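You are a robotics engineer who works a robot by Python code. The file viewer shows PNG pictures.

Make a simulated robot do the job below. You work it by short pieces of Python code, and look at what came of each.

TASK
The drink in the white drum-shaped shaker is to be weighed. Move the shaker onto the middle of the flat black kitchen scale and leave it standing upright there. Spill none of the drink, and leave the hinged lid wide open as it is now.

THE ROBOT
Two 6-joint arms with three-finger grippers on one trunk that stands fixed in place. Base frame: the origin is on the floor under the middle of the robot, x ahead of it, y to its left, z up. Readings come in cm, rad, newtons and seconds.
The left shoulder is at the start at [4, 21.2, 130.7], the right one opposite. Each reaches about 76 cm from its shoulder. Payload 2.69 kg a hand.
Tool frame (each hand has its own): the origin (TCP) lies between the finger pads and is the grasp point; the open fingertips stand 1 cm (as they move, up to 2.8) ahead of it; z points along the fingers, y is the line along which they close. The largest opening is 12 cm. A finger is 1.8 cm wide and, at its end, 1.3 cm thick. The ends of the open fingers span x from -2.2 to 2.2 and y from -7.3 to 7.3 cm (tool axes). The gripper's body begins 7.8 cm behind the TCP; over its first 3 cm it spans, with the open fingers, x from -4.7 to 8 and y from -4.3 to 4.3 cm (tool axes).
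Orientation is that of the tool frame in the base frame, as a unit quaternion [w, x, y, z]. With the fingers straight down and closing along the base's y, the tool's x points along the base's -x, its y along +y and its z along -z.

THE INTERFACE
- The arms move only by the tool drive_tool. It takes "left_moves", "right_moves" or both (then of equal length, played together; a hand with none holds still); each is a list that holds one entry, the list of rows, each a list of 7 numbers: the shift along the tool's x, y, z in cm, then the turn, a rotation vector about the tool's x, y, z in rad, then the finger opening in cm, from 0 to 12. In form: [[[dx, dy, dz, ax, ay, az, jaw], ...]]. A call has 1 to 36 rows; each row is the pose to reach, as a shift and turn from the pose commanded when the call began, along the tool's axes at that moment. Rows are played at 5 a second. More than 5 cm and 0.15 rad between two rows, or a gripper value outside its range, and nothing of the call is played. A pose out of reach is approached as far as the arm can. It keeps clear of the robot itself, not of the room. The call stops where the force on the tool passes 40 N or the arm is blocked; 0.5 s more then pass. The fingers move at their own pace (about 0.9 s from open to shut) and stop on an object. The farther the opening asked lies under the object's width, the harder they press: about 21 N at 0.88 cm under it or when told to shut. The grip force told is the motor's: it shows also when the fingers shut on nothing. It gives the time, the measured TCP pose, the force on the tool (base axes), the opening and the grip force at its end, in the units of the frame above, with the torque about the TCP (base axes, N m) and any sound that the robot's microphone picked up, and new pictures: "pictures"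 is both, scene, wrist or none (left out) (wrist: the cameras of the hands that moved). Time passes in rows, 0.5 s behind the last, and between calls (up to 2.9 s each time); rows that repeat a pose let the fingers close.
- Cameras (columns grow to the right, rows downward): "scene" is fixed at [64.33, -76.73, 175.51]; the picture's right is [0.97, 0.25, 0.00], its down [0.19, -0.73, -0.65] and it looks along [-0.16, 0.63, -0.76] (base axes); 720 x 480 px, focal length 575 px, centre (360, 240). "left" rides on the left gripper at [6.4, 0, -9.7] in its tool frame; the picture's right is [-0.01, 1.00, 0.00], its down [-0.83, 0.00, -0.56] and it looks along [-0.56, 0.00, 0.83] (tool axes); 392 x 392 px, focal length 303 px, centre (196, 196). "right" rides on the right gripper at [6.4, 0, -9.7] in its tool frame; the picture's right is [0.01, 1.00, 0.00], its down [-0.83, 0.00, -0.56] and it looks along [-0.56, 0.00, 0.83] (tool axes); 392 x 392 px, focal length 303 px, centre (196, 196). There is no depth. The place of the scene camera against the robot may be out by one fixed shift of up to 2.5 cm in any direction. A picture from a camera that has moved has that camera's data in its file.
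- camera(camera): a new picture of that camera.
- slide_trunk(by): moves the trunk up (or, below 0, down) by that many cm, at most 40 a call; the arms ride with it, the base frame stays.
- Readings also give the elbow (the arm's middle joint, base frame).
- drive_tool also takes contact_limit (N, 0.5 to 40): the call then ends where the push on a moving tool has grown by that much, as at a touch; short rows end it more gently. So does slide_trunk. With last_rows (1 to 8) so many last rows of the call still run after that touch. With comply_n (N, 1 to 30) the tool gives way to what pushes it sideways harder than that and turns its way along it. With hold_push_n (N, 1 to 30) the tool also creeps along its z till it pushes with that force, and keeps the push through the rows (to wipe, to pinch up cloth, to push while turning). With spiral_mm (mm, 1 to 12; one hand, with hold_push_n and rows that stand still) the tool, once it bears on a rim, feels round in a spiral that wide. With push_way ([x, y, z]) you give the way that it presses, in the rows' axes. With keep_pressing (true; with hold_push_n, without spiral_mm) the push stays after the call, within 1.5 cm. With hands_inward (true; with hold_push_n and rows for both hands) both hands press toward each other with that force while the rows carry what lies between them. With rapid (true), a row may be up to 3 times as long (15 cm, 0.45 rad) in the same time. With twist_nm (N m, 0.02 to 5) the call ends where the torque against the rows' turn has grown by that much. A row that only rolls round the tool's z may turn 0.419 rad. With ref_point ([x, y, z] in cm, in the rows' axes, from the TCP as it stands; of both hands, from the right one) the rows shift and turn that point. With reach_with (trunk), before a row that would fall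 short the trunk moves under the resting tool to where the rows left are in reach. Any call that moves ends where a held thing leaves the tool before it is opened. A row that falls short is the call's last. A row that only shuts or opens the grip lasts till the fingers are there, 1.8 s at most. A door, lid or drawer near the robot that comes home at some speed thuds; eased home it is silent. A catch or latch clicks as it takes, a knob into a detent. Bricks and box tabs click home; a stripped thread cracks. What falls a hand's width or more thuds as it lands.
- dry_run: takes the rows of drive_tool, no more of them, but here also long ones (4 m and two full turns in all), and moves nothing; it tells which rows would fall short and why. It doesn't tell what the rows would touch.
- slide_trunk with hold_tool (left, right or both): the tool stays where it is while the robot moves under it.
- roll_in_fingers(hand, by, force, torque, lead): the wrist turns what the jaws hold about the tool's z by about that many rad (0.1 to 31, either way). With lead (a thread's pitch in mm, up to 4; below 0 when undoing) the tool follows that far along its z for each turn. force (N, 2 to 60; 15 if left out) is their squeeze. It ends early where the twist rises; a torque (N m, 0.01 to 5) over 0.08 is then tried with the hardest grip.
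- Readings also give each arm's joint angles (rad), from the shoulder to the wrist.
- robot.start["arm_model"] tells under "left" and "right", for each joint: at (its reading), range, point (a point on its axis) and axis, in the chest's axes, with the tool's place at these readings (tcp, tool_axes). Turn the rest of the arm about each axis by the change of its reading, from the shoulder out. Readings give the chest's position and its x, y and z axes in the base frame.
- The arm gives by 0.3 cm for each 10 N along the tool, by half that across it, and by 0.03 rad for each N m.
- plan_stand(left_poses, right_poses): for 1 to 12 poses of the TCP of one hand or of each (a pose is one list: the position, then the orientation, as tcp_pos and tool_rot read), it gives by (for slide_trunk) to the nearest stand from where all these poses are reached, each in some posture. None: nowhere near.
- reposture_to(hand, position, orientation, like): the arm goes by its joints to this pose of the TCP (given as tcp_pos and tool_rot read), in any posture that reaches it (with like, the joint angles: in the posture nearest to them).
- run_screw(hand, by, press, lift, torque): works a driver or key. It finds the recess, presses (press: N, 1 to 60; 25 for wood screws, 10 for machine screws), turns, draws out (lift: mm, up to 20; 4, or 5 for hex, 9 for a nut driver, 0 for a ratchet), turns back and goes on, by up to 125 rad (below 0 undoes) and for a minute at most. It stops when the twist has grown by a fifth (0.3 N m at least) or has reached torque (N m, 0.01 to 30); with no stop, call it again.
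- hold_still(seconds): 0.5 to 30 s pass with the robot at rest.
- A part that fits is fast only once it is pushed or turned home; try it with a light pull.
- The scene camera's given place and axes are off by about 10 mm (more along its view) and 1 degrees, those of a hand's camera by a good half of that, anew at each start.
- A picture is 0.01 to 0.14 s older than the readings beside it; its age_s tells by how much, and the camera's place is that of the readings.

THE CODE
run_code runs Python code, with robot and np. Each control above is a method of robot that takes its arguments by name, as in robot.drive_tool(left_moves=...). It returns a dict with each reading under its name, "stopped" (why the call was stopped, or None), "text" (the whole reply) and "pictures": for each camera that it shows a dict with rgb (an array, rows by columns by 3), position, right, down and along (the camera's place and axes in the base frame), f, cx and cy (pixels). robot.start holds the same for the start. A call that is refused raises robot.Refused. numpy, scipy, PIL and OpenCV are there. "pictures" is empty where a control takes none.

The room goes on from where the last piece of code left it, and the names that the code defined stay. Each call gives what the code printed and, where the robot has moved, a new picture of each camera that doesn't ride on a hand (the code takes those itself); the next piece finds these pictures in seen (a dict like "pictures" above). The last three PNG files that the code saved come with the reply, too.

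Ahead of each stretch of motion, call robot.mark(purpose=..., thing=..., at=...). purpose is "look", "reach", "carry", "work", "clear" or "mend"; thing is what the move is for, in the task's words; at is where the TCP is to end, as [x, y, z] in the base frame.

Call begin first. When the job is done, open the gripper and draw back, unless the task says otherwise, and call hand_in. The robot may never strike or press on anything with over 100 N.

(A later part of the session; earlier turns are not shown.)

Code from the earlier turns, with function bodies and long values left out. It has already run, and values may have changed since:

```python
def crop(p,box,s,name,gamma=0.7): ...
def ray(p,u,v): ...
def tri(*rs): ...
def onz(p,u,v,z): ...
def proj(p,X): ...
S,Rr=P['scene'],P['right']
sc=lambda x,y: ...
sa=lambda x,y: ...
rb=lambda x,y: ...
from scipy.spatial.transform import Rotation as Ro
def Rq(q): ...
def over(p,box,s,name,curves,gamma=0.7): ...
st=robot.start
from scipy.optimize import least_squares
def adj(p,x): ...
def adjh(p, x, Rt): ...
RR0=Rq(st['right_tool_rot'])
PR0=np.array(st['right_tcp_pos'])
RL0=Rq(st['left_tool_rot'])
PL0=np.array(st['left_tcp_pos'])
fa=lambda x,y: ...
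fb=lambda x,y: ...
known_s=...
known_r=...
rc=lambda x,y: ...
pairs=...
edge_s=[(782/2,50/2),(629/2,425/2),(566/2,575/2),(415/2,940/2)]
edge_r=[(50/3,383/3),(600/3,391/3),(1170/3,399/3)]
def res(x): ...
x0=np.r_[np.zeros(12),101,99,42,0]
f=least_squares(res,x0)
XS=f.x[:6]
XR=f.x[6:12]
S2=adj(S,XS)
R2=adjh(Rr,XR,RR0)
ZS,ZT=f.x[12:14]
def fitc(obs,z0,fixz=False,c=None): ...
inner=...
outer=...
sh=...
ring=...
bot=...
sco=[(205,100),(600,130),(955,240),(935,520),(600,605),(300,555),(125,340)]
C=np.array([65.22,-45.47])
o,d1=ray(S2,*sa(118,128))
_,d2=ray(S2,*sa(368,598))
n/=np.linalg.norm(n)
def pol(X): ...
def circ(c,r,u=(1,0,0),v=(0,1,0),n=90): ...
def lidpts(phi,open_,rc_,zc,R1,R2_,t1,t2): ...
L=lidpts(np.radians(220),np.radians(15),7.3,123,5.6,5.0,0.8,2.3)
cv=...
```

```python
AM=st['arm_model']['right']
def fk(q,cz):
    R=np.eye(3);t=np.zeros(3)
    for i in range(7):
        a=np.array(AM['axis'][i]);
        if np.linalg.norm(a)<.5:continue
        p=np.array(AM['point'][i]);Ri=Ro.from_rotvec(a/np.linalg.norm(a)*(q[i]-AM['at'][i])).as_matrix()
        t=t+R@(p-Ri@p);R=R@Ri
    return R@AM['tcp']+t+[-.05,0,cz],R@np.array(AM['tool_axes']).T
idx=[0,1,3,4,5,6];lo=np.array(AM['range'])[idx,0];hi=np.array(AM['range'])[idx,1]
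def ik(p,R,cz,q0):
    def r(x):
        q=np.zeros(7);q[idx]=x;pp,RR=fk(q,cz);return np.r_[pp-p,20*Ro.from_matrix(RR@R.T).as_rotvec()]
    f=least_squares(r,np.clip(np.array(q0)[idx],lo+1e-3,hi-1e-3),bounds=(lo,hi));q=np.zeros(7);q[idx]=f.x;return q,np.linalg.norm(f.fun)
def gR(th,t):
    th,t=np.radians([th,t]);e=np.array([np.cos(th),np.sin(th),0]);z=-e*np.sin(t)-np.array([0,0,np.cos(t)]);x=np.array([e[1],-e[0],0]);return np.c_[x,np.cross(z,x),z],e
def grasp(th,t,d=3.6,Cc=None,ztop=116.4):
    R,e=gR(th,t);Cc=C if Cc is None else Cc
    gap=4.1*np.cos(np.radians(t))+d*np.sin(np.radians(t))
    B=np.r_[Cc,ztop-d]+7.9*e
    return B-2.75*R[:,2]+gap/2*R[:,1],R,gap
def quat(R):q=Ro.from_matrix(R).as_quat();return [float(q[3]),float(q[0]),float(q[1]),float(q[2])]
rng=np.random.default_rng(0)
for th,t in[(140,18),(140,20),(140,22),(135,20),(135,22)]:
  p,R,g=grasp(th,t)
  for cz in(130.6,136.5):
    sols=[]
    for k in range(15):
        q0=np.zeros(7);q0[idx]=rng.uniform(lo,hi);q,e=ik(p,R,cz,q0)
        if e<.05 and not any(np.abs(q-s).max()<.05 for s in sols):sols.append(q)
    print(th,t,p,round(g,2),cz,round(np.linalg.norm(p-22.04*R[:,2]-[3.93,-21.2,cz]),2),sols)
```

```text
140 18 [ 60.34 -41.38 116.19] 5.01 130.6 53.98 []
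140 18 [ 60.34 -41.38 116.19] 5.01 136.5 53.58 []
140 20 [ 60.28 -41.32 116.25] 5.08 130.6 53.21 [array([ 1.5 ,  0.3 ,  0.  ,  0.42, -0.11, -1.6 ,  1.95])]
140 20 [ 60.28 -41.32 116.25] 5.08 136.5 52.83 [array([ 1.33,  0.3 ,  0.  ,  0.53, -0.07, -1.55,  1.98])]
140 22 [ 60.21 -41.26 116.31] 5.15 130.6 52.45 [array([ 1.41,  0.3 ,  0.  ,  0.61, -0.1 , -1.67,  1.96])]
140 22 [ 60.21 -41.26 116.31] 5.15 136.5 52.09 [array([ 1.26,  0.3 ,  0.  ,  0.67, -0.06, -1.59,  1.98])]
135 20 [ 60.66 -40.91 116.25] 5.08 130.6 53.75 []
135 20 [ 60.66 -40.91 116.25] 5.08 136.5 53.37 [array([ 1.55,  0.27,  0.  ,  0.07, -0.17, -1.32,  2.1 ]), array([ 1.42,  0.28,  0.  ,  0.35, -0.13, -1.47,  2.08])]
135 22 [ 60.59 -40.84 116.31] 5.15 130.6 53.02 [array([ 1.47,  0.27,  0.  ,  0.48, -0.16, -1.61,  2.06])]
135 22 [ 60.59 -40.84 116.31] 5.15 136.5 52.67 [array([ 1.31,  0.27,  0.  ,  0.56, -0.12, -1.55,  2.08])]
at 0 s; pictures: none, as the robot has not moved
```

```python
from scipy.spatial import cKDTree
def box(x,y,z,s=0.7):
    g=np.meshgrid(*[np.linspace(a,b,max(2,int((b-a)/s)+1)) for a,b in(x,y,z)]);return np.stack([k.ravel() for k in g],-1)
def hand(g):
    tip=2.8-(5.7-np.sqrt(5.7**2-(g/2-1.85)**2))
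    return np.vstack([box((-4.7,8),(-4.3,4.3),(-11,-7.8)),box((-7,9),(-4.3,4.3),(-16,-9)),box((-4.5,4.5),(-5,5),(-26,-16)),box((-2.2,2.2),(g/2,g/2+1.6),(-7.8,tip)),box((-.9,.9),(-g/2-1.6,-g/2),(-7.8,tip))])
lid=np.vstack([np.vstack(lidpts(np.radians(219),np.radians(14),7.2,123.4,5.4*k,4.8*k,0.8,2.3)) for k in(1,.8,.6,.4,.2)])
body=np.vstack([circ(np.r_[C,z],7.9) for z in np.arange(100,114.6,.5)]+[circ(np.r_[C,116.4],r) for r in(4.4,4.9,5.4)])
TL,TB=cKDTree(lid),cKDTree(body)
def clr(p,R,g):
    H=p+hand(g)@R.T;return round(TL.query(H)[0].min(),1),round(TB.query(H)[0].min(),1),round(H[:,2].min(),1)
for th,t in[(135,22),(138,21),(140,20),(143,20),(146,19)]:
    p,R,g=grasp(th,t);print(th,t,clr(p,R,8),[clr(p-k*R[:,2],R,8)[0] for k in(3,6,9)],ik(p,R,130.6,[1.4,.3,0,.6,-.1,-1.6,1.9]))
pg,Rg,g=grasp(139,21)
q0=np.array(st['right_joint angles'])
for pe in([52,-34,126],[55,-36.7,124],[48,-31,127]):
    q1,e=ik(np.array(pe),Rg,130.6,[1.4,.3,0,.6,-.1,-1.6,1.9]);print(pe,q1,e)
    for s in np.linspace(0,1,11):
        p,R=fk(q0+(q1-q0)*s,130.6);print('  ',round(s,1),p,R[:,2],clr(p,R,12))
def row(p0,R0,p,R,g):return [float(v) for v in np.r_[R0.T@(np.array(p)-p0),Ro.from_matrix(R0.T@R).as_rotvec(),g]]
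print(robot.dry_run(right_moves=[[row(PR0,RR0,[52,-34,126],Rg,8.5),row(PR0,RR0,pg,Rg,8.5)]])['text'])
```

```text
135 22 (np.float64(0.6), np.float64(1.2), np.float64(112.0)) [np.float64(3.2), np.float64(3.9), np.float64(4.5)] (array([ 1.47,  0.27,  0.  ,  0.48, -0.16, -1.61,  2.06]), np.float64(2.6958052878906594e-13))
138 21 (np.float64(0.1), np.float64(1.2), np.float64(112.1)) [np.float64(2.6), np.float64(3.7), np.float64(4.2)] (array([ 1.47,  0.29,  0.  ,  0.47, -0.13, -1.62,  2.  ]), np.float64(1.0956056545460155e-13))
140 20 (np.float64(0.2), np.float64(1.2), np.float64(112.1)) [np.float64(2.2), np.float64(3.6), np.float64(4.1)] (array([ 1.5 ,  0.3 ,  0.  ,  0.42, -0.11, -1.6 ,  1.95]), np.float64(7.75058551711653e-14))
143 20 (np.float64(0.2), np.float64(1.2), np.float64(112.1)) [np.float64(2.0), np.float64(3.4), np.float64(3.9)] (array([ 1.46,  0.31,  0.  ,  0.5 , -0.08, -1.64,  1.89]), np.float64(3.660547179351776e-14))
146 19 (np.float64(0.2), np.float64(1.2), np.float64(112.1)) [np.float64(1.5), np.float64(3.3), np.float64(3.7)] (array([ 1.49,  0.33,  0.  ,  0.45, -0.06, -1.62,  1.83]), np.float64(3.876661095364606e-14))
[52, -34, 126] [ 1.69  0.17  0.    0.49 -0.23 -2.01  2.01] 5.02755597787733
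   0.0 [ 29.49 -33.23 126.44] [ 0. -0. -1.] (np.float64(23.5), np.float64(29.4), np.float64(125.4))
   0.1 [ 39.54 -33.28 134.68] [ 0.56  0.29 -0.78] (np.float64(20.0), np.float64(25.5), np.float64(129.4))
   0.2 [ 44.54 -38.42 147.44] [ 0.9   0.36 -0.24] (np.float64(20.1), np.float64(29.0), np.float64(139.8))
   0.3 [ 43.58 -48.95 158.26] [0.93 0.16 0.33] (np.float64(27.2), np.float64(38.4), np.float64(143.5))
   0.4 [ 39.53 -62.28 161.82] [ 0.73 -0.23  0.64] (np.float64(30.7), np.float64(41.7), np.float64(140.6))
   0.5 [ 36.94 -73.97 156.71] [ 0.48 -0.64  0.59] (np.float64(27.8), np.float64(37.2), np.float64(137.1))
   0.6 [ 38.94 -79.66 145.87] [ 0.34 -0.91  0.25] (np.float64(23.1), np.float64(33.0), np.float64(132.5))
   0.7 [ 45.27 -76.93 134.41] [ 0.32 -0.93 -0.2 ] (np.float64(15.1), np.float64(22.7), np.float64(127.3))
   0.8 [ 52.64 -66.31 126.72] [ 0.34 -0.73 -0.59] (np.float64(1.7), np.float64(13.2), np.float64(122.3))
   0.9 [ 56.99 -50.88 124.49] [ 0.29 -0.44 -0.85] (np.float64(0.1), np.float64(7.9), np.float64(119.9))
   1.0 [ 55.83 -34.79 126.85] [ 0.12 -0.21 -0.97] (np.float64(6.7), np.float64(11.2), np.float64(124.0))
[55, -36.7, 124] [ 1.49  0.23  0.    0.81 -0.17 -2.01  1.97] 2.1621098729356185
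   0.0 [ 29.49 -33.23 126.44] [ 0. -0. -1.] (np.float64(23.5), np.float64(29.4), np.float64(125.4))
   0.1 [ 38.99 -32.44 133.24] [ 0.52  0.3  -0.8 ] (np.float64(20.6), np.float64(25.4), np.float64(128.1))
   0.2 [ 44.61 -36.03 144.52] [ 0.86  0.4  -0.31] (np.float64(19.7), np.float64(27.4), np.float64(136.9))
   0.3 [ 45.19 -44.67 155.04] [0.94 0.24 0.24] (np.float64(24.6), np.float64(35.5), np.float64(142.4))
   0.4 [ 42.56 -56.5  159.94] [ 0.8  -0.11  0.59] (np.float64(27.6), np.float64(39.0), np.float64(140.2))
   0.5 [ 40.21 -67.89 157.2 ] [ 0.58 -0.52  0.62] (np.float64(25.1), np.float64(35.9), np.float64(136.4))
   0.6 [ 41.05 -74.79 148.34] [ 0.43 -0.83  0.36] (np.float64(22.4), np.float64(32.3), np.float64(132.7))
   0.7 [ 45.64 -74.45 137.31] [ 0.38 -0.92 -0.06] (np.float64(15.4), np.float64(23.1), np.float64(128.5))
   0.8 [ 51.95 -66.47 128.29] [ 0.4  -0.79 -0.47] (np.float64(2.7), np.float64(13.6), np.float64(123.8))
   0.9 [ 56.62 -52.87 123.79] [ 0.37 -0.51 -0.78] (np.float64(0.2), np.float64(7.7), np.float64(118.6))
   1.0 [ 56.95 -37.22 124.05] [ 0.23 -0.23 -0.94] (np.float64(5.1), np.float64(8.7), np.float64(120.6))
[48, -31, 127] [ 1.94  0.12  0.    0.03 -0.25 -1.94  2.11] 7.734158238314188
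   0.0 [ 29.49 -33.23 126.44] [ 0. -0. -1.] (np.float64(23.5), np.float64(29.4), np.float64(125.4))
   0.1 [ 40.08 -34.43 136.61] [ 0.61  0.28 -0.74] (np.float64(19.6), np.float64(26.0), np.float64(131.1))
   0.2 [ 43.91 -41.73 151.07] [ 0.94  0.3  -0.15] (np.float64(21.5), np.float64(31.6), np.float64(143.4))
   0.3 [ 40.69 -54.75 161.65] [0.9  0.04 0.42] (np.float64(30.9), np.float64(42.5), np.float64(144.7))
   0.4 [ 35.07 -69.74 162.58] [ 0.64 -0.39  0.67] (np.float64(34.4), np.float64(45.2), np.float64(140.4))
   0.5 [ 32.97 -81.21 153.88] [ 0.38 -0.78  0.5 ] (np.float64(30.5), np.float64(38.8), np.float64(135.8))
   0.6 [ 37.25 -84.55 140.67] [ 0.27 -0.96  0.08] (np.float64(24.1), np.float64(33.2), np.float64(129.6))
   0.7 [ 45.95 -78.19 129.41] [ 0.29 -0.87 -0.39] (np.float64(14.0), np.float64(21.2), np.float64(124.3))
   0.8 [ 53.97 -64.21 124.04] [ 0.32 -0.6  -0.73] (np.float64(0.3), np.float64(11.9), np.float64(119.7))
   0.9 [ 56.78 -47.15 124.66] [ 0.22 -0.32 -0.92] (np.float64(0.8), np.float64(8.6), np.float64(121.0))
   1.0 [ 52.94 -31.63 129.02] [ 0.   -0.19 -0.98] (np.float64(8.9), np.float64(13.7), np.float64(126.9))
right hand would fall short: row 1, 2 (row 1: joint 2 at its end (1 is at the shoulder); short by 19.3 cm and 1.955 rad; another posture of the arm reaches the last pose; with reach_with the robot looks for a place from which the rows are in reach)
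at 0 s; pictures: scene
```

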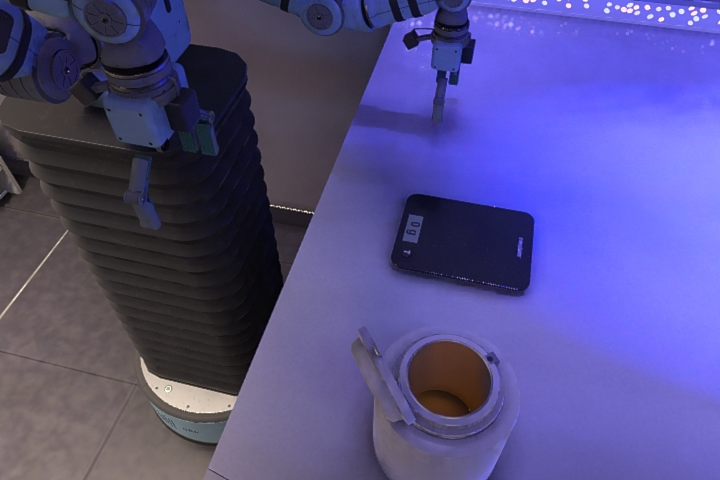

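```python
def tray(p,uv,P0,R0):
    o,d=ray(p,*uv);return R0.T@(o-P0),R0.T@d
for n,a,b in[('box bottom outer',(535,255),(610,350)),('box top outer',(485,85),(632,218)),('screw1',(303,322),(467,395)),('screw2',(122,291),(319,376)),('screw3',(240,148),(488,252))]:
    print(n,tri(tray(S2,fa(*a),PR0,RR0),tray(S2,fb(*b),PL0,RL0)))
o,d=tray(S2,fa(535,255),PR0,RR0)
o2,d2=tray(S2,fa(603,150),PR0,RR0)
for y in(1,1.5,2,2.5):print(y,o+d*(-y-o[1])/d[1],o2+d2*(y-o2[1])/d2[1])
crop(S,(60,20,240,245),5,'a.png',0.5)
L=lidpts(np.radians(219),np.radians(14),7.2,123.3,5.2,4.4,0.7,2.1)
cv=[(l,c) for l,c in zip(L,['lime','cyan','white'])]
over(S2,(335,305,545,480),5,'b.png',cv);over(R2,(0,220,200,392),5,'c.png',cv)
```

```text
box bottom outer (array([-4.58, -1.34, -8.96]), [0.02, 0.02])
box top outer (array([ -4.57,  -1.37, -12.44]), [0.1, 0.1])
screw1 (array([-1.65, -4.13, -9.1 ]), [0.04, 0.04])
screw2 (array([ 1.76, -4.14, -9.09]), [0.05, 0.05])
screw3 (array([ -1.69,  -4.19, -12.77]), [0.04, 0.04])
1 [-4.33 -1.   -8.67] [-4.92  1.   -9.57]
1.5 [-4.68 -1.5  -9.13] [-4.59  1.5  -9.14]
2 [-5.04 -2.   -9.59] [-4.26  2.   -8.71]
2.5 [ -5.39  -2.5  -10.05] [-3.93  2.5  -8.29]
at 0 s; pictures: a.png, b.png, c.png
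```

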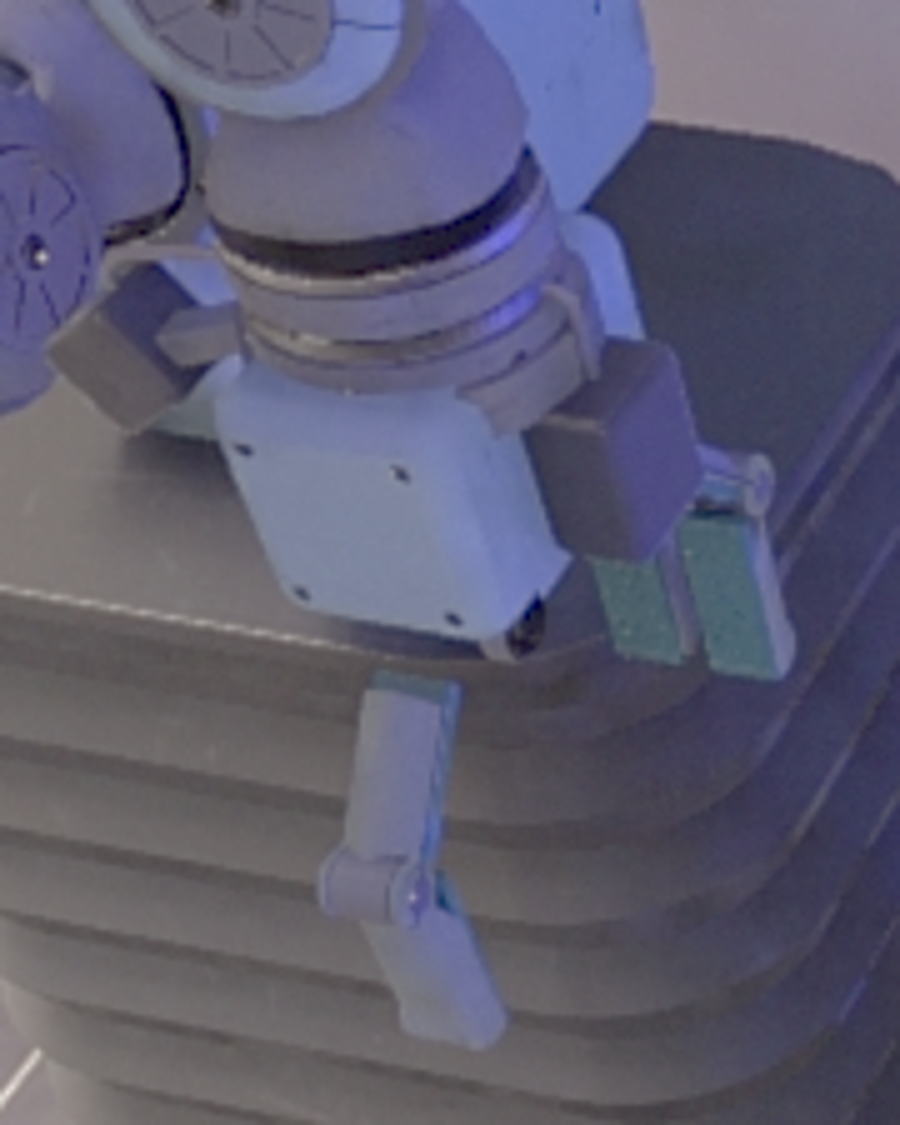

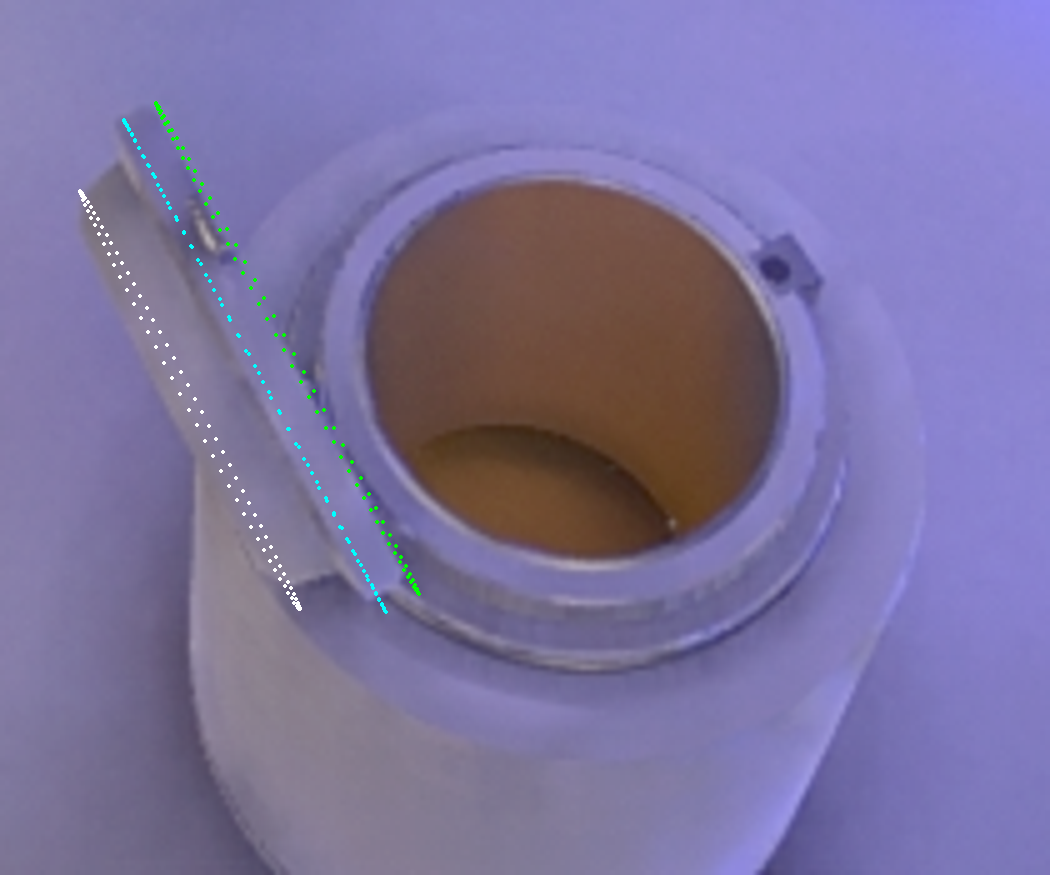

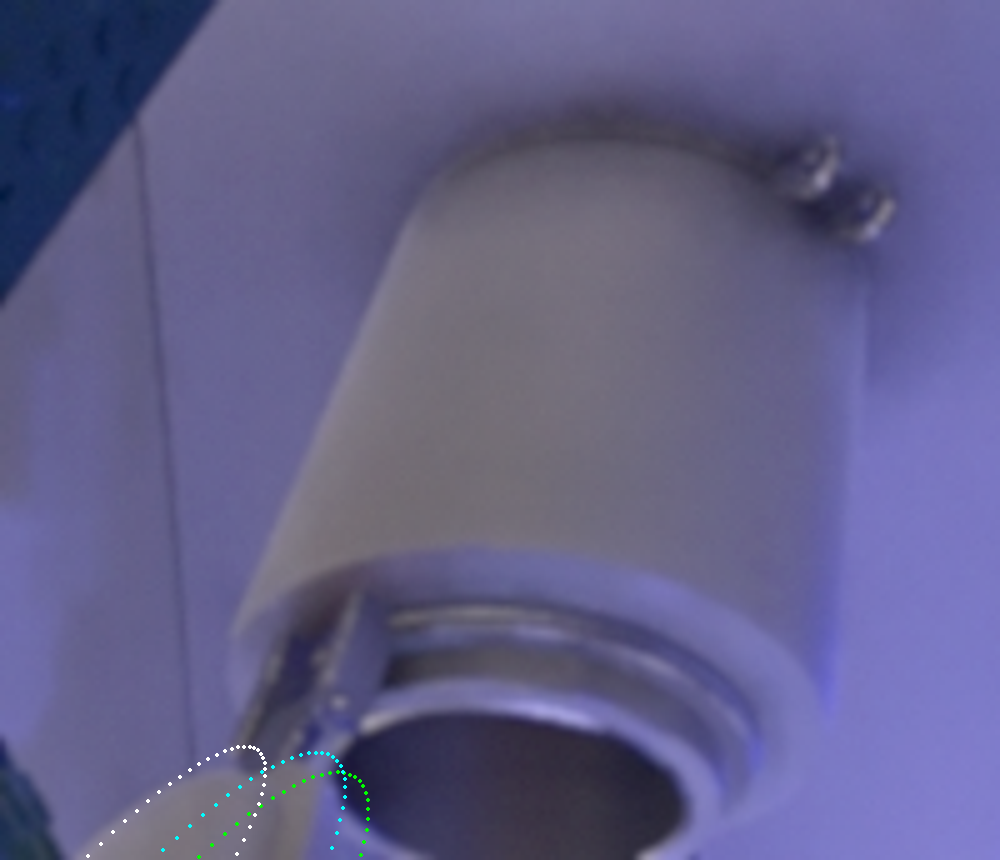

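```python
def hand(g):
    tip=2.8-(5.7-np.sqrt(5.7**2-(g/2-1.85)**2))
    cyl=np.vstack([circ([0,0,z],4.3,n=24) for z in np.arange(-26,-13,1)])
    return np.vstack([box((-2.7,2.7),(-4.3,4.3),(-14,-7.8),1),box((-4.7,-2.7),(-1.5,1.5),(-12.6,-8.9)),box((3,8.3),(-2.2,2.2),(-14,-9),1),cyl,box((-2.2,2.2),(g/2,g/2+1.6),(-7.8,tip)),box((-.9,.9),(-g/2-1.6,-g/2),(-7.8,tip))])
for th,t in[(138,20),(140,19.5),(143,18.5),(146,18),(150,17.5),(155,17)]:
    p,R,g=grasp(th,t);print(th,t,clr(p,R,8),[clr(p-k*R[:,2],R,8)[0] for k in(3,6,9)],ik(p,R,136.6,[1.4,.3,0,.6,-.1,-1.6,1.9]),round(np.linalg.norm(p-22.04*R[:,2]-[3.93,-21.2,136.6]),2))
pg,Rg,g=grasp(143,19)
for cz in(130.6,136.6):
  for k in (6,7.5,9):print(cz,k,pg-k*Rg[:,2],ik(pg-k*Rg[:,2],Rg,cz,[1.4,.3,0,.6,-.1,-1.6,1.9]))
  print('lift',ik(pg+[0,0,4],Rg,cz,[1.4,.3,0,.6,-.1,-1.6,1.9]))
  print('scale',ik(pg+[-.8,33.7,4],Rg,cz,[1.4,.3,0,.6,-.1,-1.6,1.9]))
```

```text
138 20 (np.float64(2.6), np.float64(1.2), np.float64(112.1)) [np.float64(3.4), np.float64(3.7), np.float64(4.2)] (array([ 1.36,  0.29,  0.  ,  0.47, -0.09, -1.52,  2.02]), np.float64(3.745243024847575e-13)) 53.03
140 19.5 (np.float64(2.2), np.float64(1.2), np.float64(112.1)) [np.float64(3.3), np.float64(3.6), np.float64(4.1)] (array([ 1.35,  0.3 ,  0.  ,  0.48, -0.07, -1.53,  1.98]), np.float64(1.847645601399747e-13)) 53.02
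143 18.5 (np.float64(1.7), np.float64(1.2), np.float64(112.2)) [np.float64(3.2), np.float64(3.4), np.float64(3.9)] (array([ 1.37,  0.32,  0.  ,  0.44, -0.05, -1.52,  1.91]), np.float64(4.550375390102656e-14)) 53.14
146 18 (np.float64(1.2), np.float64(1.2), np.float64(112.2)) [np.float64(3.0), np.float64(3.3), np.float64(3.8)] (array([ 1.37,  0.33,  0.  ,  0.44, -0.02, -1.52,  1.85]), np.float64(4.814301559598217e-14)) 53.13
150 17.5 (np.float64(0.6), np.float64(1.3), np.float64(112.2)) [np.float64(2.5), np.float64(3.1), np.float64(3.5)] (array([ 1.37,  0.35,  0.  ,  0.45,  0.01, -1.53,  1.76]), np.float64(4.1208816084972374e-14)) 53.12
155 17 (np.float64(0.2), np.float64(1.3), np.float64(112.2)) [np.float64(1.8), np.float64(2.9), np.float64(3.2)] (array([ 1.38,  0.37,  0.  ,  0.43,  0.05, -1.52,  1.66]), np.float64(2.546747804550039e-12)) 53.18
130.6 6 [ 58.54 -40.44 121.9 ] (array([ 1.54,  0.3 ,  0.  ,  0.59, -0.1 , -1.82,  1.88]), np.float64(2.9324449226550347e-10))
130.6 7.5 [ 58.15 -40.14 123.31] (array([ 1.56,  0.29,  0.  ,  0.61, -0.11, -1.85,  1.87]), np.float64(4.7117587538668025e-14))
130.6 9 [ 57.76 -39.85 124.73] (array([ 1.58,  0.29,  0.  ,  0.62, -0.12, -1.89,  1.87]), np.float64(1.0595848655408391e-12))
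lift (array([ 1.68,  0.3 ,  0.  ,  0.21, -0.14, -1.55,  1.89]), np.float64(0.3204765678926547))
scale (array([ 1.68, -0.34,  0.  ,  0.21, -0.24, -1.69,  2.5 ]), np.float64(0.13273352213605477))
136.6 6 [ 58.54 -40.44 121.9 ] (array([ 1.34,  0.31,  0.  ,  0.76, -0.04, -1.8 ,  1.91]), np.float64(5.3992065490923975e-14))
136.6 7.5 [ 58.15 -40.14 123.31] (array([ 1.35,  0.31,  0.  ,  0.8 , -0.05, -1.85,  1.9 ]), np.float64(1.1717775868044494e-11))
136.6 9 [ 57.76 -39.85 124.73] (array([ 1.37,  0.31,  0.  ,  0.83, -0.06, -1.89,  1.9 ]), np.float64(5.190456905117928e-14))
lift (array([ 1.45,  0.31,  0.  ,  0.44, -0.07, -1.59,  1.9 ]), np.float64(2.86426035153871e-14))
scale (array([ 1.41, -0.35,  0.  ,  0.52, -0.33, -1.74,  2.47]), np.float64(4.816165161198226e-12))
at 0 s; pictures: none, as the robot has not moved
```

```python
from scipy.optimize import minimize
pg,Rg,g=grasp(140,21);ppre=pg-6.5*Rg[:,2]
qpre,_=ik(ppre,Rg,130.6,[1.4,.3,0,.6,-.1,-1.6,1.9]);print(ppre,qpre)
Hs=np.array([[0,7.3,1],[0,-7.3,1],[8,0,-10],[0,0,-22],[0,0,1]])
lc=np.array([58.8,-50.7,123.3])
def path(a,b,n=12):return [fk(a+(b-a)*s,130.6) for s in np.linspace(0,1,n)]
def stats(x):
    q1=np.zeros(7);q1[idx]=x;A=path(q0,q1);B=path(q1,qpre,8)
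    PA=np.array([a[0] for a in A]);PB=np.array([a[0] for a in B])
    u=PA[-1]-PA[0];s=np.clip((PA-PA[0])@u/(u@u),0,1);dev=np.linalg.norm(PA-PA[0]-np.outer(s,u),axis=1).max()
    Ln=np.linalg.norm(np.diff(PA,axis=0),axis=1).sum()+np.linalg.norm(np.diff(PB,axis=0),axis=1).sum()
    AB=A+B;rot=sum(np.arccos(np.clip((np.trace(AB[i][1].T@AB[i+1][1])-1)/2,-1,1)) for i in range(len(AB)-1))
    cA=min(TL.query(p+Hs@R.T)[0].min() for p,R in A)
    line=TL.query(PA[0]+np.outer(np.linspace(0,1,10),u))[0].min()
    sink=min(PA[0,2],PA[-1,2])-PA[:,2].min()
    return Ln,rot,dev,cA,line,sink,PA[:,0].min(),min(PA[:,2].min(),PB[:,2].min())
def cost(x):
    Ln,rot,dev,cA,line,sink,xm,zm=stats(x)
    return Ln+10*rot+3*(max(0,dev-17)**2+max(0,14-cA)**2+max(0,25-line)**2+max(0,sink-3)**2+max(0,28-xm)**2+max(0,119-zm)**2)
best=[]
for x in([.8,.2,1.3,-.1,-1.6,1.5],[.5,.4,1.7,-.1,-1.,.5],[.6,1,1.8,-.5,-.5,-.5]):
    f=minimize(cost,x,bounds=list(zip(lo+.12,hi-.12)),method='L-BFGS-B',options=dict(maxiter=40))
    q1=np.zeros(7);q1[idx]=f.x;print(round(f.fun,1),q1,np.array(stats(f.x)),fk(q1,130.6)[0],fk(q1,130.6)[1][:,2]);best.append(q1)
```

```text
[ 58.46 -39.8  122.35] [ 1.49  0.28  0.    0.71 -0.13 -1.87  1.94]
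139.4 [ 0.04 -0.15  0.    2.06 -1.52 -0.08  0.11] [ 59.96   7.88   4.96  18.8   24.61   3.07  29.49 118.77] [ 48.96 -21.48 121.91] [ 0.86 -0.15  0.48]
139.4 [ 0.04 -0.15  0.    2.06 -1.52 -0.08 -0.14] [ 59.95   7.88   4.96  18.74  24.61   3.07  29.49 118.77] [ 48.97 -21.48 121.91] [ 0.86 -0.15  0.48]
142.7 [ 0.11  0.23  0.    2.09 -0.49  0.07 -0.47] [ 63.59   7.88   4.81  19.16  24.76   3.24  29.49 119.69] [ 47.89 -22.33 127.8 ] [0.77 0.16 0.62]
at 0 s; pictures: none, as the robot has not moved
```

```python
b=list(zip(lo+.15,hi-.15));b[4]=(-1.85,-.6);b[3]=(-1.2,1.2)
best=[]
for x in([.3,.1,1.8,-.1,-1.,.8],[.1,.2,2,-.5,-.6,.3]):
    f=minimize(cost,x,bounds=b,method='L-BFGS-B',options=dict(maxiter=40))
    q1=np.zeros(7);q1[idx]=f.x;print(round(f.fun,1),q1,np.array(stats(f.x)),fk(q1,130.6)[0],fk(q1,130.6)[1][:,2]);best.append(q1)
q1=best[0]
for p,R in path(q0,q1,9)+path(q1,qpre,9):print(p,R[:,2],'wrist',p-22*R[:,2],clr(p,R,12))
```

```text
148.6 [ 0.27  0.31  0.    2.36  0.06 -0.6  -0.41] [ 66.79   8.14   6.22  19.24  24.63   1.49  29.49 121.33] [ 48.11 -23.55 132.57] [0.9  0.09 0.42]
148.6 [ 0.27  0.31  0.    2.36  0.06 -0.6  -0.41] [ 66.79   8.14   6.22  19.24  24.63   1.49  29.49 121.33] [ 48.11 -23.55 132.57] [0.9  0.09 0.42]
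[ 29.49 -33.23 126.44] [ 0. -0. -1.] wrist [ 29.48 -33.15 148.44] (np.float64(25.4), np.float64(29.4), np.float64(125.4))
[ 32.86 -28.19 124.87] [ 0.19  0.39 -0.9 ] wrist [ 28.66 -36.87 144.64] (np.float64(24.9), np.float64(28.1), np.float64(120.6))
[ 36.06 -23.8  126.47] [ 0.36  0.69 -0.62] wrist [ 28.12 -39.03 140.21] (np.float64(24.4), np.float64(28.5), np.float64(119.9))
[ 38.85 -21.4  129.97] [ 0.5   0.83 -0.26] wrist [ 27.88 -39.61 135.63] (np.float64(23.7), np.float64(27.7), np.float64(123.5))
[ 41.18 -21.33 133.67] [0.6  0.79 0.11] wrist [ 27.89 -38.71 131.36] (np.float64(21.1), np.float64(26.4), np.float64(126.7))
[ 43.19 -22.89 136.08] [0.69 0.62 0.38] wrist [ 28.07 -36.53 127.76] (np.float64(19.6), np.float64(23.2), np.float64(122.3))
[ 45.04 -24.72 136.44] [0.76 0.39 0.51] wrist [ 28.29 -33.39 125.12] (np.float64(18.6), np.float64(21.8), np.float64(119.4))
[ 46.75 -25.3  134.94] [0.83 0.2  0.52] wrist [ 28.4  -29.62 123.6 ] (np.float64(17.9), np.float64(21.5), np.float64(117.9))
[ 48.11 -23.55 132.57] [0.9  0.09 0.42] wrist [ 28.3  -25.58 123.23] (np.float64(19.8), np.float64(21.1), np.float64(117.6))
[ 48.11 -23.55 132.57] [0.9  0.09 0.42] wrist [ 28.3  -25.58 123.23] (np.float64(19.8), np.float64(21.1), np.float64(117.6))
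[ 54.53 -27.37 129.86] [ 0.97 -0.03  0.25] wrist [ 33.22 -26.79 124.46] (np.float64(13.5), np.float64(15.7), np.float64(118.2))
[ 59.45 -31.22 127.36] [ 0.99 -0.14  0.05] wrist [ 37.7  -28.1  126.21] (np.float64(7.9), np.float64(11.2), np.float64(118.2))
[ 62.8  -34.72 125.15] [ 0.96 -0.24 -0.15] wrist [ 41.69 -29.45 128.38] (np.float64(4.9), np.float64(6.0), np.float64(118.0))
[ 64.6  -37.55 123.31] [ 0.89 -0.31 -0.35] wrist [ 45.1  -30.77 130.92] (np.float64(3.4), np.float64(2.2), np.float64(118.6))
[ 64.94 -39.52 121.99] [ 0.77 -0.34 -0.53] wrist [ 47.91 -32.02 133.72] (np.float64(3.5), np.float64(0.3), np.float64(116.2))
[ 63.93 -40.52 121.3 ] [ 0.63 -0.34 -0.7 ] wrist [ 50.07 -33.12 136.7 ] (np.float64(5.0), np.float64(1.0), np.float64(115.4))
[ 61.72 -40.57 121.39] [ 0.46 -0.3  -0.84] wrist [ 51.58 -34.04 139.79] (np.float64(5.6), np.float64(3.5), np.float64(116.4))
[ 58.46 -39.8  122.35] [ 0.27 -0.23 -0.93] wrist [ 52.42 -34.73 142.89] (np.float64(4.4), np.float64(7.2), np.float64(118.7))
at 0 s; pictures: none, as the robot has not moved
```

```python
from scipy.spatial.transform import Slerp
def seg(pa,Ra,pb,Rb,ss):
    sl=Slerp([0,1],Ro.from_matrix([Ra,Rb]));return [(pa+(pb-pa)*s,sl(s).as_matrix()) for s in ss]
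for q1 in([.27,.31,0,2.3,.06,-.7,0],[.35,.3,0,2.2,0,-1.,.5],[.4,.3,0,2.1,0,-1.2,1.]):
    q1=np.array(q1,float);p1,R1=fk(q1,130.6);print(q1,p1,R1[:,2],np.array(stats(q1[idx])),min(clr(p,R,12)[0] for p,R in path(q0,q1)))
    q=q1
    for s,(p,R) in zip(np.linspace(0,1,7),seg(p1,R1,ppre,Rg,np.linspace(0,1,7))):
        q,e=ik(p,R,130.6,q);print('   ',p,q,round(e,2),np.array(clr(p,R,12-4*s)))
```

```text
[ 0.27  0.31  0.    2.3   0.06 -0.7   0.  ] [ 50.59 -24.92 128.64] [0.96 0.05 0.28] [ 65.81   8.19   7.67  16.2   22.02   1.33  29.49 120.39] 15.3
    [ 50.59 -24.92 128.64] [ 0.27  0.31  0.    2.3   0.06 -0.7   0.  ] 0.0 [ 15.4  18.9 116.4]
    [ 51.9  -27.4  127.59] [ 0.36  0.04  0.    2.27 -0.31 -0.91  0.27] 0.0 [ 12.3  15.2 116.8]
    [ 53.22 -29.88 126.54] [ 0.53 -0.11  0.    2.16 -0.61 -1.17  0.56] 0.0 [ 10.5  12.2 118.2]
    [ 54.53 -32.36 125.49] [ 0.75 -0.1   0.    1.97 -0.74 -1.5   0.89] 0.0 [  9.7  10.2 120.4]
    [ 55.84 -34.84 124.45] [ 0.98  0.01  0.    1.7  -0.65 -1.8   1.23] 0.0 [  9.1   8.7 118.8]
    [ 57.15 -37.32 123.4 ] [ 1.2   0.15  0.    1.32 -0.4  -1.96  1.61] 0.0 [  6.2   7.2 118. ]
    [ 58.46 -39.8  122.35] [ 1.49  0.28  0.    0.71 -0.13 -1.87  1.94] 0.0 [  3.7   5.2 118.1]
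[ 0.35  0.3   0.    2.2   0.   -1.    0.5 ] [ 53.85 -28.74 122.92] [ 0.99 -0.11 -0.01] [ 68.07   8.26  13.03   8.68  17.18   0.    29.49 119.08] 7.9
    [ 53.85 -28.74 122.92] [ 0.35  0.3   0.    2.2   0.   -1.    0.5 ] 0.0 [  9.6   8.9 114.4]
    [ 54.62 -30.59 122.83] [ 0.49  0.16  0.    2.16 -0.22 -1.26  0.69] 0.0 [  9.    7.9 115.7]
    [ 55.39 -32.43 122.73] [ 0.65  0.08  0.    2.04 -0.37 -1.5   0.9 ] 0.0 [  9.1   7.6 117.5]
    [ 56.16 -34.27 122.64] [ 0.84  0.09  0.    1.86 -0.43 -1.72  1.14] 0.0 [  9.1   7.3 116.8]
    [ 56.92 -36.11 122.54] [ 1.03  0.14  0.    1.6  -0.38 -1.88  1.4 ] 0.0 [  8.4   6.7 116.8]
    [ 57.69 -37.95 122.45] [ 1.23  0.21  0.    1.25 -0.26 -1.95  1.68] 0.0 [  5.8   6.2 117.3]
    [ 58.46 -39.8  122.35] [ 1.49  0.28  0.    0.71 -0.13 -1.87  1.94] 0.0 [  3.7   5.2 118.1]
[ 0.4  0.3  0.   2.1  0.  -1.2  1. ] [ 55.07 -31.06 117.65] [ 0.95 -0.18 -0.24] [ 74.28   8.31  17.46   3.37  15.32   0.    29.49 116.56] 3.0
    [ 55.07 -31.06 117.65] [ 0.4  0.3  0.   2.1  0.  -1.2  1. ] 0.0 [ 11.9   6.2 111.9]
    [ 55.63 -32.52 118.43] [ 0.55  0.24  0.    2.04 -0.1  -1.44  1.14] 0.0 [ 11.6   6.3 112.3]
    [ 56.2  -33.97 119.21] [ 0.71  0.2   0.    1.92 -0.18 -1.65  1.27] 0.0 [ 11.1   6.1 112.9]
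    [ 56.76 -35.43 120.  ] [ 0.88  0.2   0.    1.75 -0.21 -1.8   1.43] 0.0 [  9.1   5.8 113.9]
    [ 57.33 -36.89 120.78] [ 1.05  0.22  0.    1.51 -0.2  -1.91  1.59] 0.0 [  7.    5.6 115.1]
    [ 57.89 -38.34 121.57] [ 1.24  0.25  0.    1.2  -0.16 -1.95  1.76] 0.0 [  5.2   5.4 116.5]
    [ 58.46 -39.8  122.35] [ 1.49  0.28  0.    0.71 -0.13 -1.87  1.94] 0.0 [  3.7   5.2 118.1]
at 0 s; pictures: none, as the robot has not moved
```

```python
q1=np.array([.24,.25,0,2.33,0,-.65,-.1]);p1,R1=fk(q1,130.6);print(p1,np.array(stats(q1[idx])),min(clr(p,R,12)[0] for p,R in path(q0,q1)))
def show(r):
    global cur,CP,CR
    cur=r;CP=np.array(r['right_tcp_pos']);CR=Rq(r['right_tool_rot']);print(r['text'])
robot.mark(purpose='reach',thing='white drum-shaped shaker',at=[float(v) for v in pg])
show(robot.reposture_to(hand='right',position=[float(v) for v in p1],orientation=quat(R1),like=[float(v) for v in q1]))
W1=robot.camera(camera='right')['pictures']['right'];W1=adjh(W1,XR,CR);crop(W1,(0,0,392,392),2,'a.png')
```

```text
[ 49.46 -24.3  129.31] [ 65.68   8.16   6.72  17.85  23.01   1.55  29.49 120.33] 16.5
Traceback (most recent call last):
  File "code15", line 7, in <module>
    show(robot.reposture_to(hand='right',position=[float(v) for v in p1],orientation=quat(R1),like=[float(v) for v in q1]))
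         ~~~~~~~~~~~~~~~~~~^^^^^^^^^^^^^^^^^^^^^^^^^^^^^^^^^^^^^^^^^^^^^^^^^^^^^^^^^^^^^^^^^^^^^^^^^^^^^^^^^^^^^^^^^^^^^^^
Refused: it found no way there; nothing moved
at 0 s; pictures: scene
```

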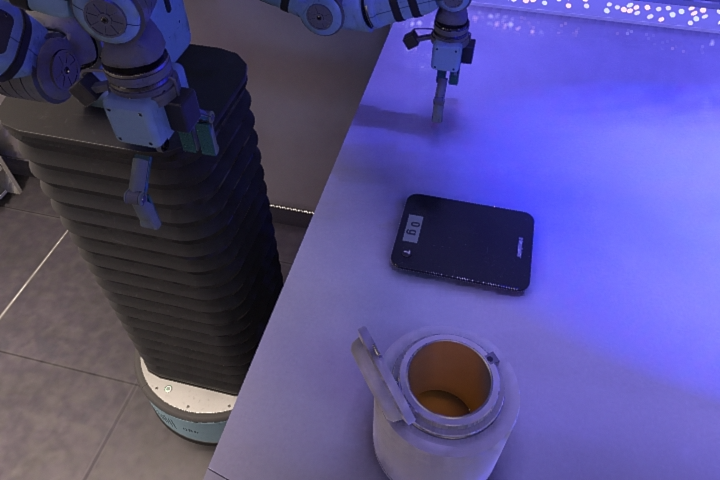

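```python
for z in(90,95,100,105,110):print(z,onz(S2,246,75,z),onz(S2,20,133,z),onz(S2,215,46,z))
def elbow(q,cz=130.6):
    R=np.eye(3);t=np.zeros(3)
    for i in range(2):
        a=np.array(AM['axis'][i]);p=np.array(AM['point'][i]);Ri=Ro.from_rotvec(a/np.linalg.norm(a)*(q[i]-AM['at'][i])).as_matrix();t=t+R@(p-Ri@p);R=R@Ri
    return R@AM['point'][3]+t+[0,0,cz]
print(elbow(q1))
for q1 in([.5,.9,0,2.25,.6,-.7,-.3],[.55,.8,0,2.25,.6,-1.,-.2],[.6,.8,0,2.2,.7,-1.3,0],[.6,.7,0,2.2,.6,-1.6,.3],[.7,.7,0,2.1,.6,-1.7,.6]):
    q1=np.array(q1,float);p1,R1=fk(q1,130.6);print(q1,p1,R1[:,2],np.array(stats(q1[idx])),min(clr(p,R,12)[0] for p,R in path(q0,q1)))
    q=q1
    for s,(p,R) in zip(np.linspace(0,1,7),seg(p1-22*R1[:,2],R1,ppre-22*Rg[:,2],Rg,np.linspace(0,1,7))):
        p=p+22*R[:,2];q,e=ik(p,R,130.6,q);print('   ',p,q,round(e,2),np.array(clr(p,R,12-4*s)),elbow(q))
```

```text
90 [ 3.55 39.31 90.  ] [-38.12   5.28  90.  ] [-9.64 50.04 90.  ]
95 [ 7.12 32.43 95.  ] [-32.06   0.43  95.  ] [-5.28 42.52 95.  ]
100 [ 10.69  25.55 100.  ] [-26.    -4.42 100.  ] [ -0.92  35.   100.  ]
105 [ 14.27  18.67 105.  ] [-19.94  -9.27 105.  ] [  3.44  27.48 105.  ]
110 [ 17.84  11.79 110.  ] [-13.88 -14.12 110.  ] [  7.8   19.96 110.  ]
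[ 13.42 -28.45 103.68]
[ 0.5   0.9   0.    2.25  0.6  -0.7  -0.3 ] [ 49.65 -27.97 137.82] [0.93 0.28 0.23] [ 79.45   8.29   7.94  17.14  22.73   0.    29.49 122.35] 16.1
    [ 49.65 -27.97 137.82] [ 0.5   0.9   0.    2.25  0.6  -0.7  -0.3 ] 0.0 [ 16.1  21.3 127.6] [ 15.14 -44.16 115.95]
    [ 54.28 -36.03 139.78] [ 0.68  0.7   0.    2.08  0.26 -0.92  0.08] 0.0 [ 12.1  19.  128.1] [ 20.19 -40.15 114.96]
    [ 56.83 -43.37 138.33] [ 0.83  0.57  0.    1.89 -0.03 -1.14  0.42] 0.0 [  9.1  17.  128.6] [ 24.09 -36.92 115.94]
    [ 57.63 -48.12 134.29] [ 0.97  0.47  0.    1.68 -0.24 -1.37  0.75] 0.0 [  3.6  14.9 127.3] [ 27.13 -34.35 118.03]
    [ 57.48 -49.08 129.13] [ 1.11  0.39  0.    1.44 -0.34 -1.61  1.09] 0.0 [  1.2  10.4 124. ] [ 29.5 -32.3 121. ]
    [ 57.42 -46.04 124.61] [ 1.27  0.33  0.    1.15 -0.31 -1.82  1.48] 0.0 [  1.2   5.9 119.3] [ 31.3  -30.64 124.98]
    [ 58.46 -39.8  122.35] [ 1.49  0.28  0.    0.71 -0.13 -1.87  1.94] 0.0 [  3.7   5.2 118.1] [ 32.3  -29.26 131.01]
[ 0.55  0.8   0.    2.25  0.6  -1.   -0.2 ] [ 51.25 -28.9  133.75] [0.98 0.19 0.04] [ 77.87   8.4   11.41  15.94  20.     0.    29.49 122.35] 14.2
    [ 51.25 -28.9  133.75] [ 0.55  0.8   0.    2.25  0.6  -1.   -0.2 ] 0.0 [ 15.4  20.1 125.3] [ 17.01 -42.23 114.65]
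    [ 55.29 -35.93 135.02] [ 0.71  0.64  0.    2.08  0.31 -1.17  0.12] 0.0 [  9.8  17.8 126.2] [ 21.31 -38.78 114.56]
    [ 57.38 -42.1  133.83] [ 0.84  0.53  0.    1.89  0.05 -1.33  0.43] 0.0 [  4.   15.9 126.4] [ 24.73 -36.   115.86]
    [ 57.93 -46.07 130.85] [ 0.98  0.44  0.    1.68 -0.15 -1.51  0.75] 0.0 [  0.2  12.1 125.7] [ 27.47 -33.77 118.08]
    [ 57.68 -46.98 127.13] [ 1.11  0.38  0.    1.44 -0.26 -1.7   1.09] 0.0 [  0.3   8.2 122. ] [ 29.67 -31.97 121.07]
    [ 57.55 -44.69 123.93] [ 1.27  0.32  0.    1.15 -0.26 -1.85  1.49] 0.0 [  2.1   5.4 118.7] [ 31.35 -30.5  125.03]
    [ 58.46 -39.8  122.35] [ 1.49  0.28  0.    0.71 -0.13 -1.87  1.94] 0.0 [  3.7   5.2 118.1] [ 32.3  -29.26 131.01]
[ 0.6  0.8  0.   2.2  0.7 -1.3  0. ] [ 51.55 -31.16 128.38] [ 0.96  0.12 -0.25] [ 80.41   8.52  17.05  10.51  16.06   0.    29.49 122.26] 9.6
    [ 51.55 -31.16 128.38] [ 0.6  0.8  0.   2.2  0.7 -1.3  0. ] 0.0 [  9.6  15.9 122.4] [ 17.8  -42.23 115.32]
    [ 55.05 -36.41 129.22] [ 0.75  0.64  0.    2.03  0.44 -1.45  0.25] 0.0 [  3.9  12.9 123.7] [ 21.93 -38.8  115.28]
    [ 56.95 -40.91 128.63] [ 0.88  0.53  0.    1.85  0.19 -1.57  0.51] 0.0 [  0.3  10.4 124.1] [ 25.17 -36.04 116.55]
    [ 57.61 -43.84 127.02] [ 1.    0.44  0.    1.65 -0.01 -1.69  0.8 ] 0.0 [  0.2   8.2 122.6] [ 27.76 -33.81 118.67]
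    [ 57.61 -44.63 124.98] [ 1.13  0.38  0.    1.41 -0.14 -1.8   1.13] 0.0 [  0.4   6.4 119.8] [ 29.82 -32.   121.53]
    [ 57.65 -43.18 123.22] [ 1.28  0.32  0.    1.13 -0.18 -1.88  1.51] 0.0 [  3.3   5.1 118.1] [ 31.4  -30.51 125.31]
    [ 58.46 -39.8  122.35] [ 1.49  0.28  0.    0.71 -0.13 -1.87  1.94] 0.0 [  3.7   5.2 118.1] [ 32.3  -29.26 131.01]
[ 0.6  0.7  0.   2.2  0.6 -1.6  0.3] [ 50.5  -32.68 122.58] [ 0.88 -0.01 -0.47] [ 81.6    8.51  21.55   6.27  14.32   0.    29.49 121.73] 5.7
    [ 50.5  -32.68 122.58] [ 0.6  0.7  0.   2.2  0.6 -1.6  0.3] 0.0 [  7.   10.2 119.3] [ 18.92 -40.08 113.67]
    [ 53.22 -36.51 123.38] [ 0.74  0.58  0.    2.03  0.4  -1.71  0.49] 0.0 [  3.8   8.5 120.6] [ 22.5  -37.32 114.36]
    [ 54.94 -39.64 123.5 ] [ 0.87  0.49  0.    1.85  0.2  -1.79  0.7 ] 0.0 [  2.8   7.2 119.6] [ 25.46 -35.04 115.98]
    [ 55.93 -41.68 123.16] [ 0.99  0.42  0.    1.65  0.04 -1.86  0.95] 0.0 [  3.1   6.2 118.4] [ 27.9  -33.18 118.31]
    [ 56.57 -42.39 122.65] [ 1.13  0.36  0.    1.41 -0.08 -1.91  1.23] 0.0 [  3.9   5.5 117.5] [ 29.89 -31.64 121.32]
    [ 57.27 -41.71 122.28] [ 1.28  0.32  0.    1.13 -0.13 -1.93  1.56] 0.0 [  3.5   5.1 117.4] [ 31.44 -30.36 125.22]
    [ 58.46 -39.8  122.35] [ 1.49  0.28  0.    0.71 -0.13 -1.87  1.94] 0.0 [  3.7   5.2 118.1] [ 32.3  -29.26 131.01]
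[ 0.7  0.7  0.   2.1  0.6 -1.7  0.6] [ 51.16 -35.38 123.35] [ 0.84 -0.07 -0.53] [ 85.2    8.49  23.75   4.87  11.59   0.    29.49 122.01] 4.6
    [ 51.16 -35.38 123.35] [ 0.7  0.7  0.   2.1  0.6 -1.7  0.6] 0.0 [  5.8   9.7 120.6] [ 20.54 -40.08 115.25]
    [ 53.31 -38.16 123.58] [ 0.82  0.58  0.    1.94  0.4  -1.8   0.74] 0.0 [  4.6   8.4 119.6] [ 23.75 -37.34 115.93]
    [ 54.8  -40.31 123.43] [ 0.93  0.49  0.    1.77  0.22 -1.86  0.91] 0.0 [  3.9   7.2 118.7] [ 26.34 -35.09 117.42]
    [ 55.81 -41.62 123.06] [ 1.04  0.42  0.    1.58  0.06 -1.91  1.11] 0.0 [  4.    6.3 117.9] [ 28.47 -33.23 119.54]
    [ 56.58 -41.96 122.63] [ 1.16  0.37  0.    1.36 -0.05 -1.93  1.35] 0.0 [  4.5   5.6 117.5] [ 30.2  -31.68 122.26]
    [ 57.38 -41.33 122.35] [ 1.3   0.32  0.    1.1  -0.11 -1.94  1.62] 0.0 [  3.6   5.3 117.5] [ 31.54 -30.38 125.79]
    [ 58.46 -39.8  122.35] [ 1.49  0.28  0.    0.71 -0.13 -1.87  1.94] 0.0 [  3.7   5.2 118.1] [ 32.3  -29.26 131.01]
at 0 s; pictures: none, as the robot has not moved
```

```python
def second(q1,n=9,bend=0.):
    p1,R1=fk(q1,130.6);q=q1;out=[]
    for s in np.linspace(0,1,n):
        R=seg(p1,R1,ppre,Rg,[s])[0][1];p=p1+(ppre-p1)*(s+bend*s*(1-s))
        q,e=ik(p,R,130.6,q);out.append((p,R,q,e))
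    return out
for q1 in([.45,.85,0,2.15,.7,-.7,0],[.5,.8,0,2.1,.9,-.7,0],[.5,.7,0,2.15,.7,-.8,0]):
    q1=np.array(q1,float);p1,R1=fk(q1,130.6);print(q1,p1,R1[:,2],np.array(stats(q1[idx])),min(clr(p,R,12)[0] for p,R in path(q0,q1)))
    for s,(p,R,q,e) in zip(np.linspace(0,1,9),second(q1,9,.4)):print('   ',p,q,round(e,2),np.array(clr(p,R,12-4*s)),elbow(q))
```

```text
[ 0.45  0.85  0.    2.15  0.7  -0.7   0.  ] [ 52.13 -29.01 132.77] [0.95 0.28 0.12] [ 76.8    8.37  10.74  13.69  19.32   0.    29.49 121.84] 12.6
    [ 52.13 -29.01 132.77] [ 0.45  0.85  0.    2.15  0.7  -0.7   0.  ] 0.0 [ 13.6  17.1 122.6] [ 14.89 -43.22 114.39]
    [ 53.19 -30.83 131.01] [ 0.47  0.66  0.    2.2   0.33 -0.93  0.35] 0.0 [ 10.   16.2 121.3] [ 16.85 -39.15 111.14]
    [ 54.18 -32.51 129.38] [ 0.54  0.44  0.    2.2   0.06 -1.18  0.53] 0.0 [  7.3  12.9 120.7] [ 19.95 -33.76 109.3 ]
    [ 55.09 -34.07 127.89] [ 0.65  0.27  0.    2.12 -0.17 -1.39  0.69] 0.0 [  5.8  10.4 120.6] [ 23.26 -28.95 109.75]
    [ 55.93 -35.48 126.52] [ 0.78  0.17  0.    1.98 -0.34 -1.57  0.88] 0.0 [  5.5   8.5 121.6] [ 26.31 -26.13 112.06]
    [ 56.68 -36.76 125.28] [ 0.93  0.14  0.    1.78 -0.42 -1.74  1.12] 0.0 [  6.    7.3 119.7] [ 28.92 -25.43 115.55]
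    [ 57.35 -37.91 124.18] [ 1.09  0.17  0.    1.52 -0.38 -1.87  1.39] 0.0 [  6.5   6.7 118.5] [ 30.9  -26.19 119.78]
    [ 57.94 -38.92 123.2 ] [ 1.27  0.22  0.    1.19 -0.27 -1.93  1.67] 0.0 [  5.5   6.1 118. ] [ 32.08 -27.64 124.64]
    [ 58.46 -39.8  122.35] [ 1.49  0.28  0.    0.71 -0.13 -1.87  1.94] 0.0 [  3.7   5.2 118.1] [ 32.3  -29.26 131.01]
[ 0.5  0.8  0.   2.1  0.9 -0.7  0. ] [ 52.46 -26.91 133.14] [0.92 0.38 0.12] [ 78.77   8.51  11.77  13.66  20.99   0.    29.49 121.93] 12.1
    [ 52.46 -26.91 133.14] [ 0.5  0.8  0.   2.1  0.9 -0.7  0. ] 0.0 [ 14.   17.5 123. ] [ 16.2  -42.23 114.02]
    [ 53.47 -29.08 131.32] [ 0.49  0.68  0.    2.17  0.49 -0.88  0.45] 0.0 [ 11.2  15.6 121.6] [ 17.1  -39.54 111.68]
    [ 54.41 -31.1  129.64] [ 0.54  0.5   0.    2.19  0.22 -1.14  0.68] 0.0 [  8.7  12.3 121.1] [ 19.64 -35.29 110.04]
    [ 55.27 -32.95 128.09] [ 0.65  0.34  0.    2.14 -0.01 -1.38  0.84] 0.0 [  6.8  10.  121.2] [ 22.82 -30.93 110.19]
    [ 56.06 -34.64 126.67] [ 0.77  0.23  0.    2.01 -0.19 -1.59  1.  ] 0.0 [  6.3   8.2 121.1] [ 25.9  -27.92 112.14]
    [ 56.77 -36.17 125.39] [ 0.92  0.19  0.    1.82 -0.29 -1.75  1.2 ] 0.0 [  6.7   7.2 119.4] [ 28.55 -26.75 115.36]
    [ 57.41 -37.54 124.24] [ 1.08  0.2   0.    1.56 -0.29 -1.88  1.44] 0.0 [  7.    6.7 118.4] [ 30.59 -27.01 119.42]
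    [ 57.97 -38.75 123.23] [ 1.25  0.23  0.    1.22 -0.22 -1.94  1.69] 0.0 [  5.6   6.1 118. ] [ 31.91 -28.02 124.27]
    [ 58.46 -39.8  122.35] [ 1.49  0.28  0.    0.71 -0.13 -1.87  1.94] 0.0 [  3.7   5.2 118.1] [ 32.3  -29.26 131.01]
[ 0.5   0.7   0.    2.15  0.7  -0.8   0.  ] [ 52.9  -26.48 132.23] [0.95 0.3  0.11] [ 76.44   8.46  11.76  13.92  20.94   0.    29.49 121.97] 12.4
    [ 52.9  -26.48 132.23] [ 0.5   0.7   0.    2.15  0.7  -0.8   0.  ] 0.0 [ 14.4  17.4 122.1] [ 17.16 -40.08 112.26]
    [ 53.84 -28.73 130.56] [ 0.5   0.55  0.    2.2   0.35 -0.98  0.35] 0.0 [ 11.3  15.5 121.1] [ 18.31 -36.65 110.05]
    [ 54.71 -30.81 129.02] [ 0.56  0.38  0.    2.19  0.08 -1.2   0.56] 0.0 [  8.7  12.3 120.5] [ 20.71 -32.17 109.01]
    [ 55.51 -32.72 127.6 ] [ 0.66  0.24  0.    2.12 -0.14 -1.4   0.74] 0.0 [  6.9  10.  120.7] [ 23.58 -28.23 109.79]
    [ 56.24 -34.47 126.3 ] [ 0.79  0.16  0.    1.98 -0.3  -1.59  0.93] 0.0 [  6.4   8.2 121. ] [ 26.41 -25.97 112.14]
    [ 56.9  -36.05 125.13] [ 0.93  0.15  0.    1.79 -0.37 -1.75  1.16] 0.0 [  6.8   7.2 119.4] [ 28.91 -25.53 115.55]
    [ 57.49 -37.47 124.08] [ 1.09  0.18  0.    1.53 -0.35 -1.88  1.42] 0.0 [  7.    6.7 118.4] [ 30.84 -26.34 119.69]
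    [ 58.01 -38.71 123.15] [ 1.26  0.23  0.    1.2  -0.25 -1.94  1.68] 0.0 [  5.6   6.1 118. ] [ 32.03 -27.74 124.52]
    [ 58.46 -39.8  122.35] [ 1.49  0.28  0.    0.71 -0.13 -1.87  1.94] 0.0 [  3.7   5.2 118.1] [ 32.3  -29.26 131.01]
at 0 s; pictures: none, as the robot has not moved
```

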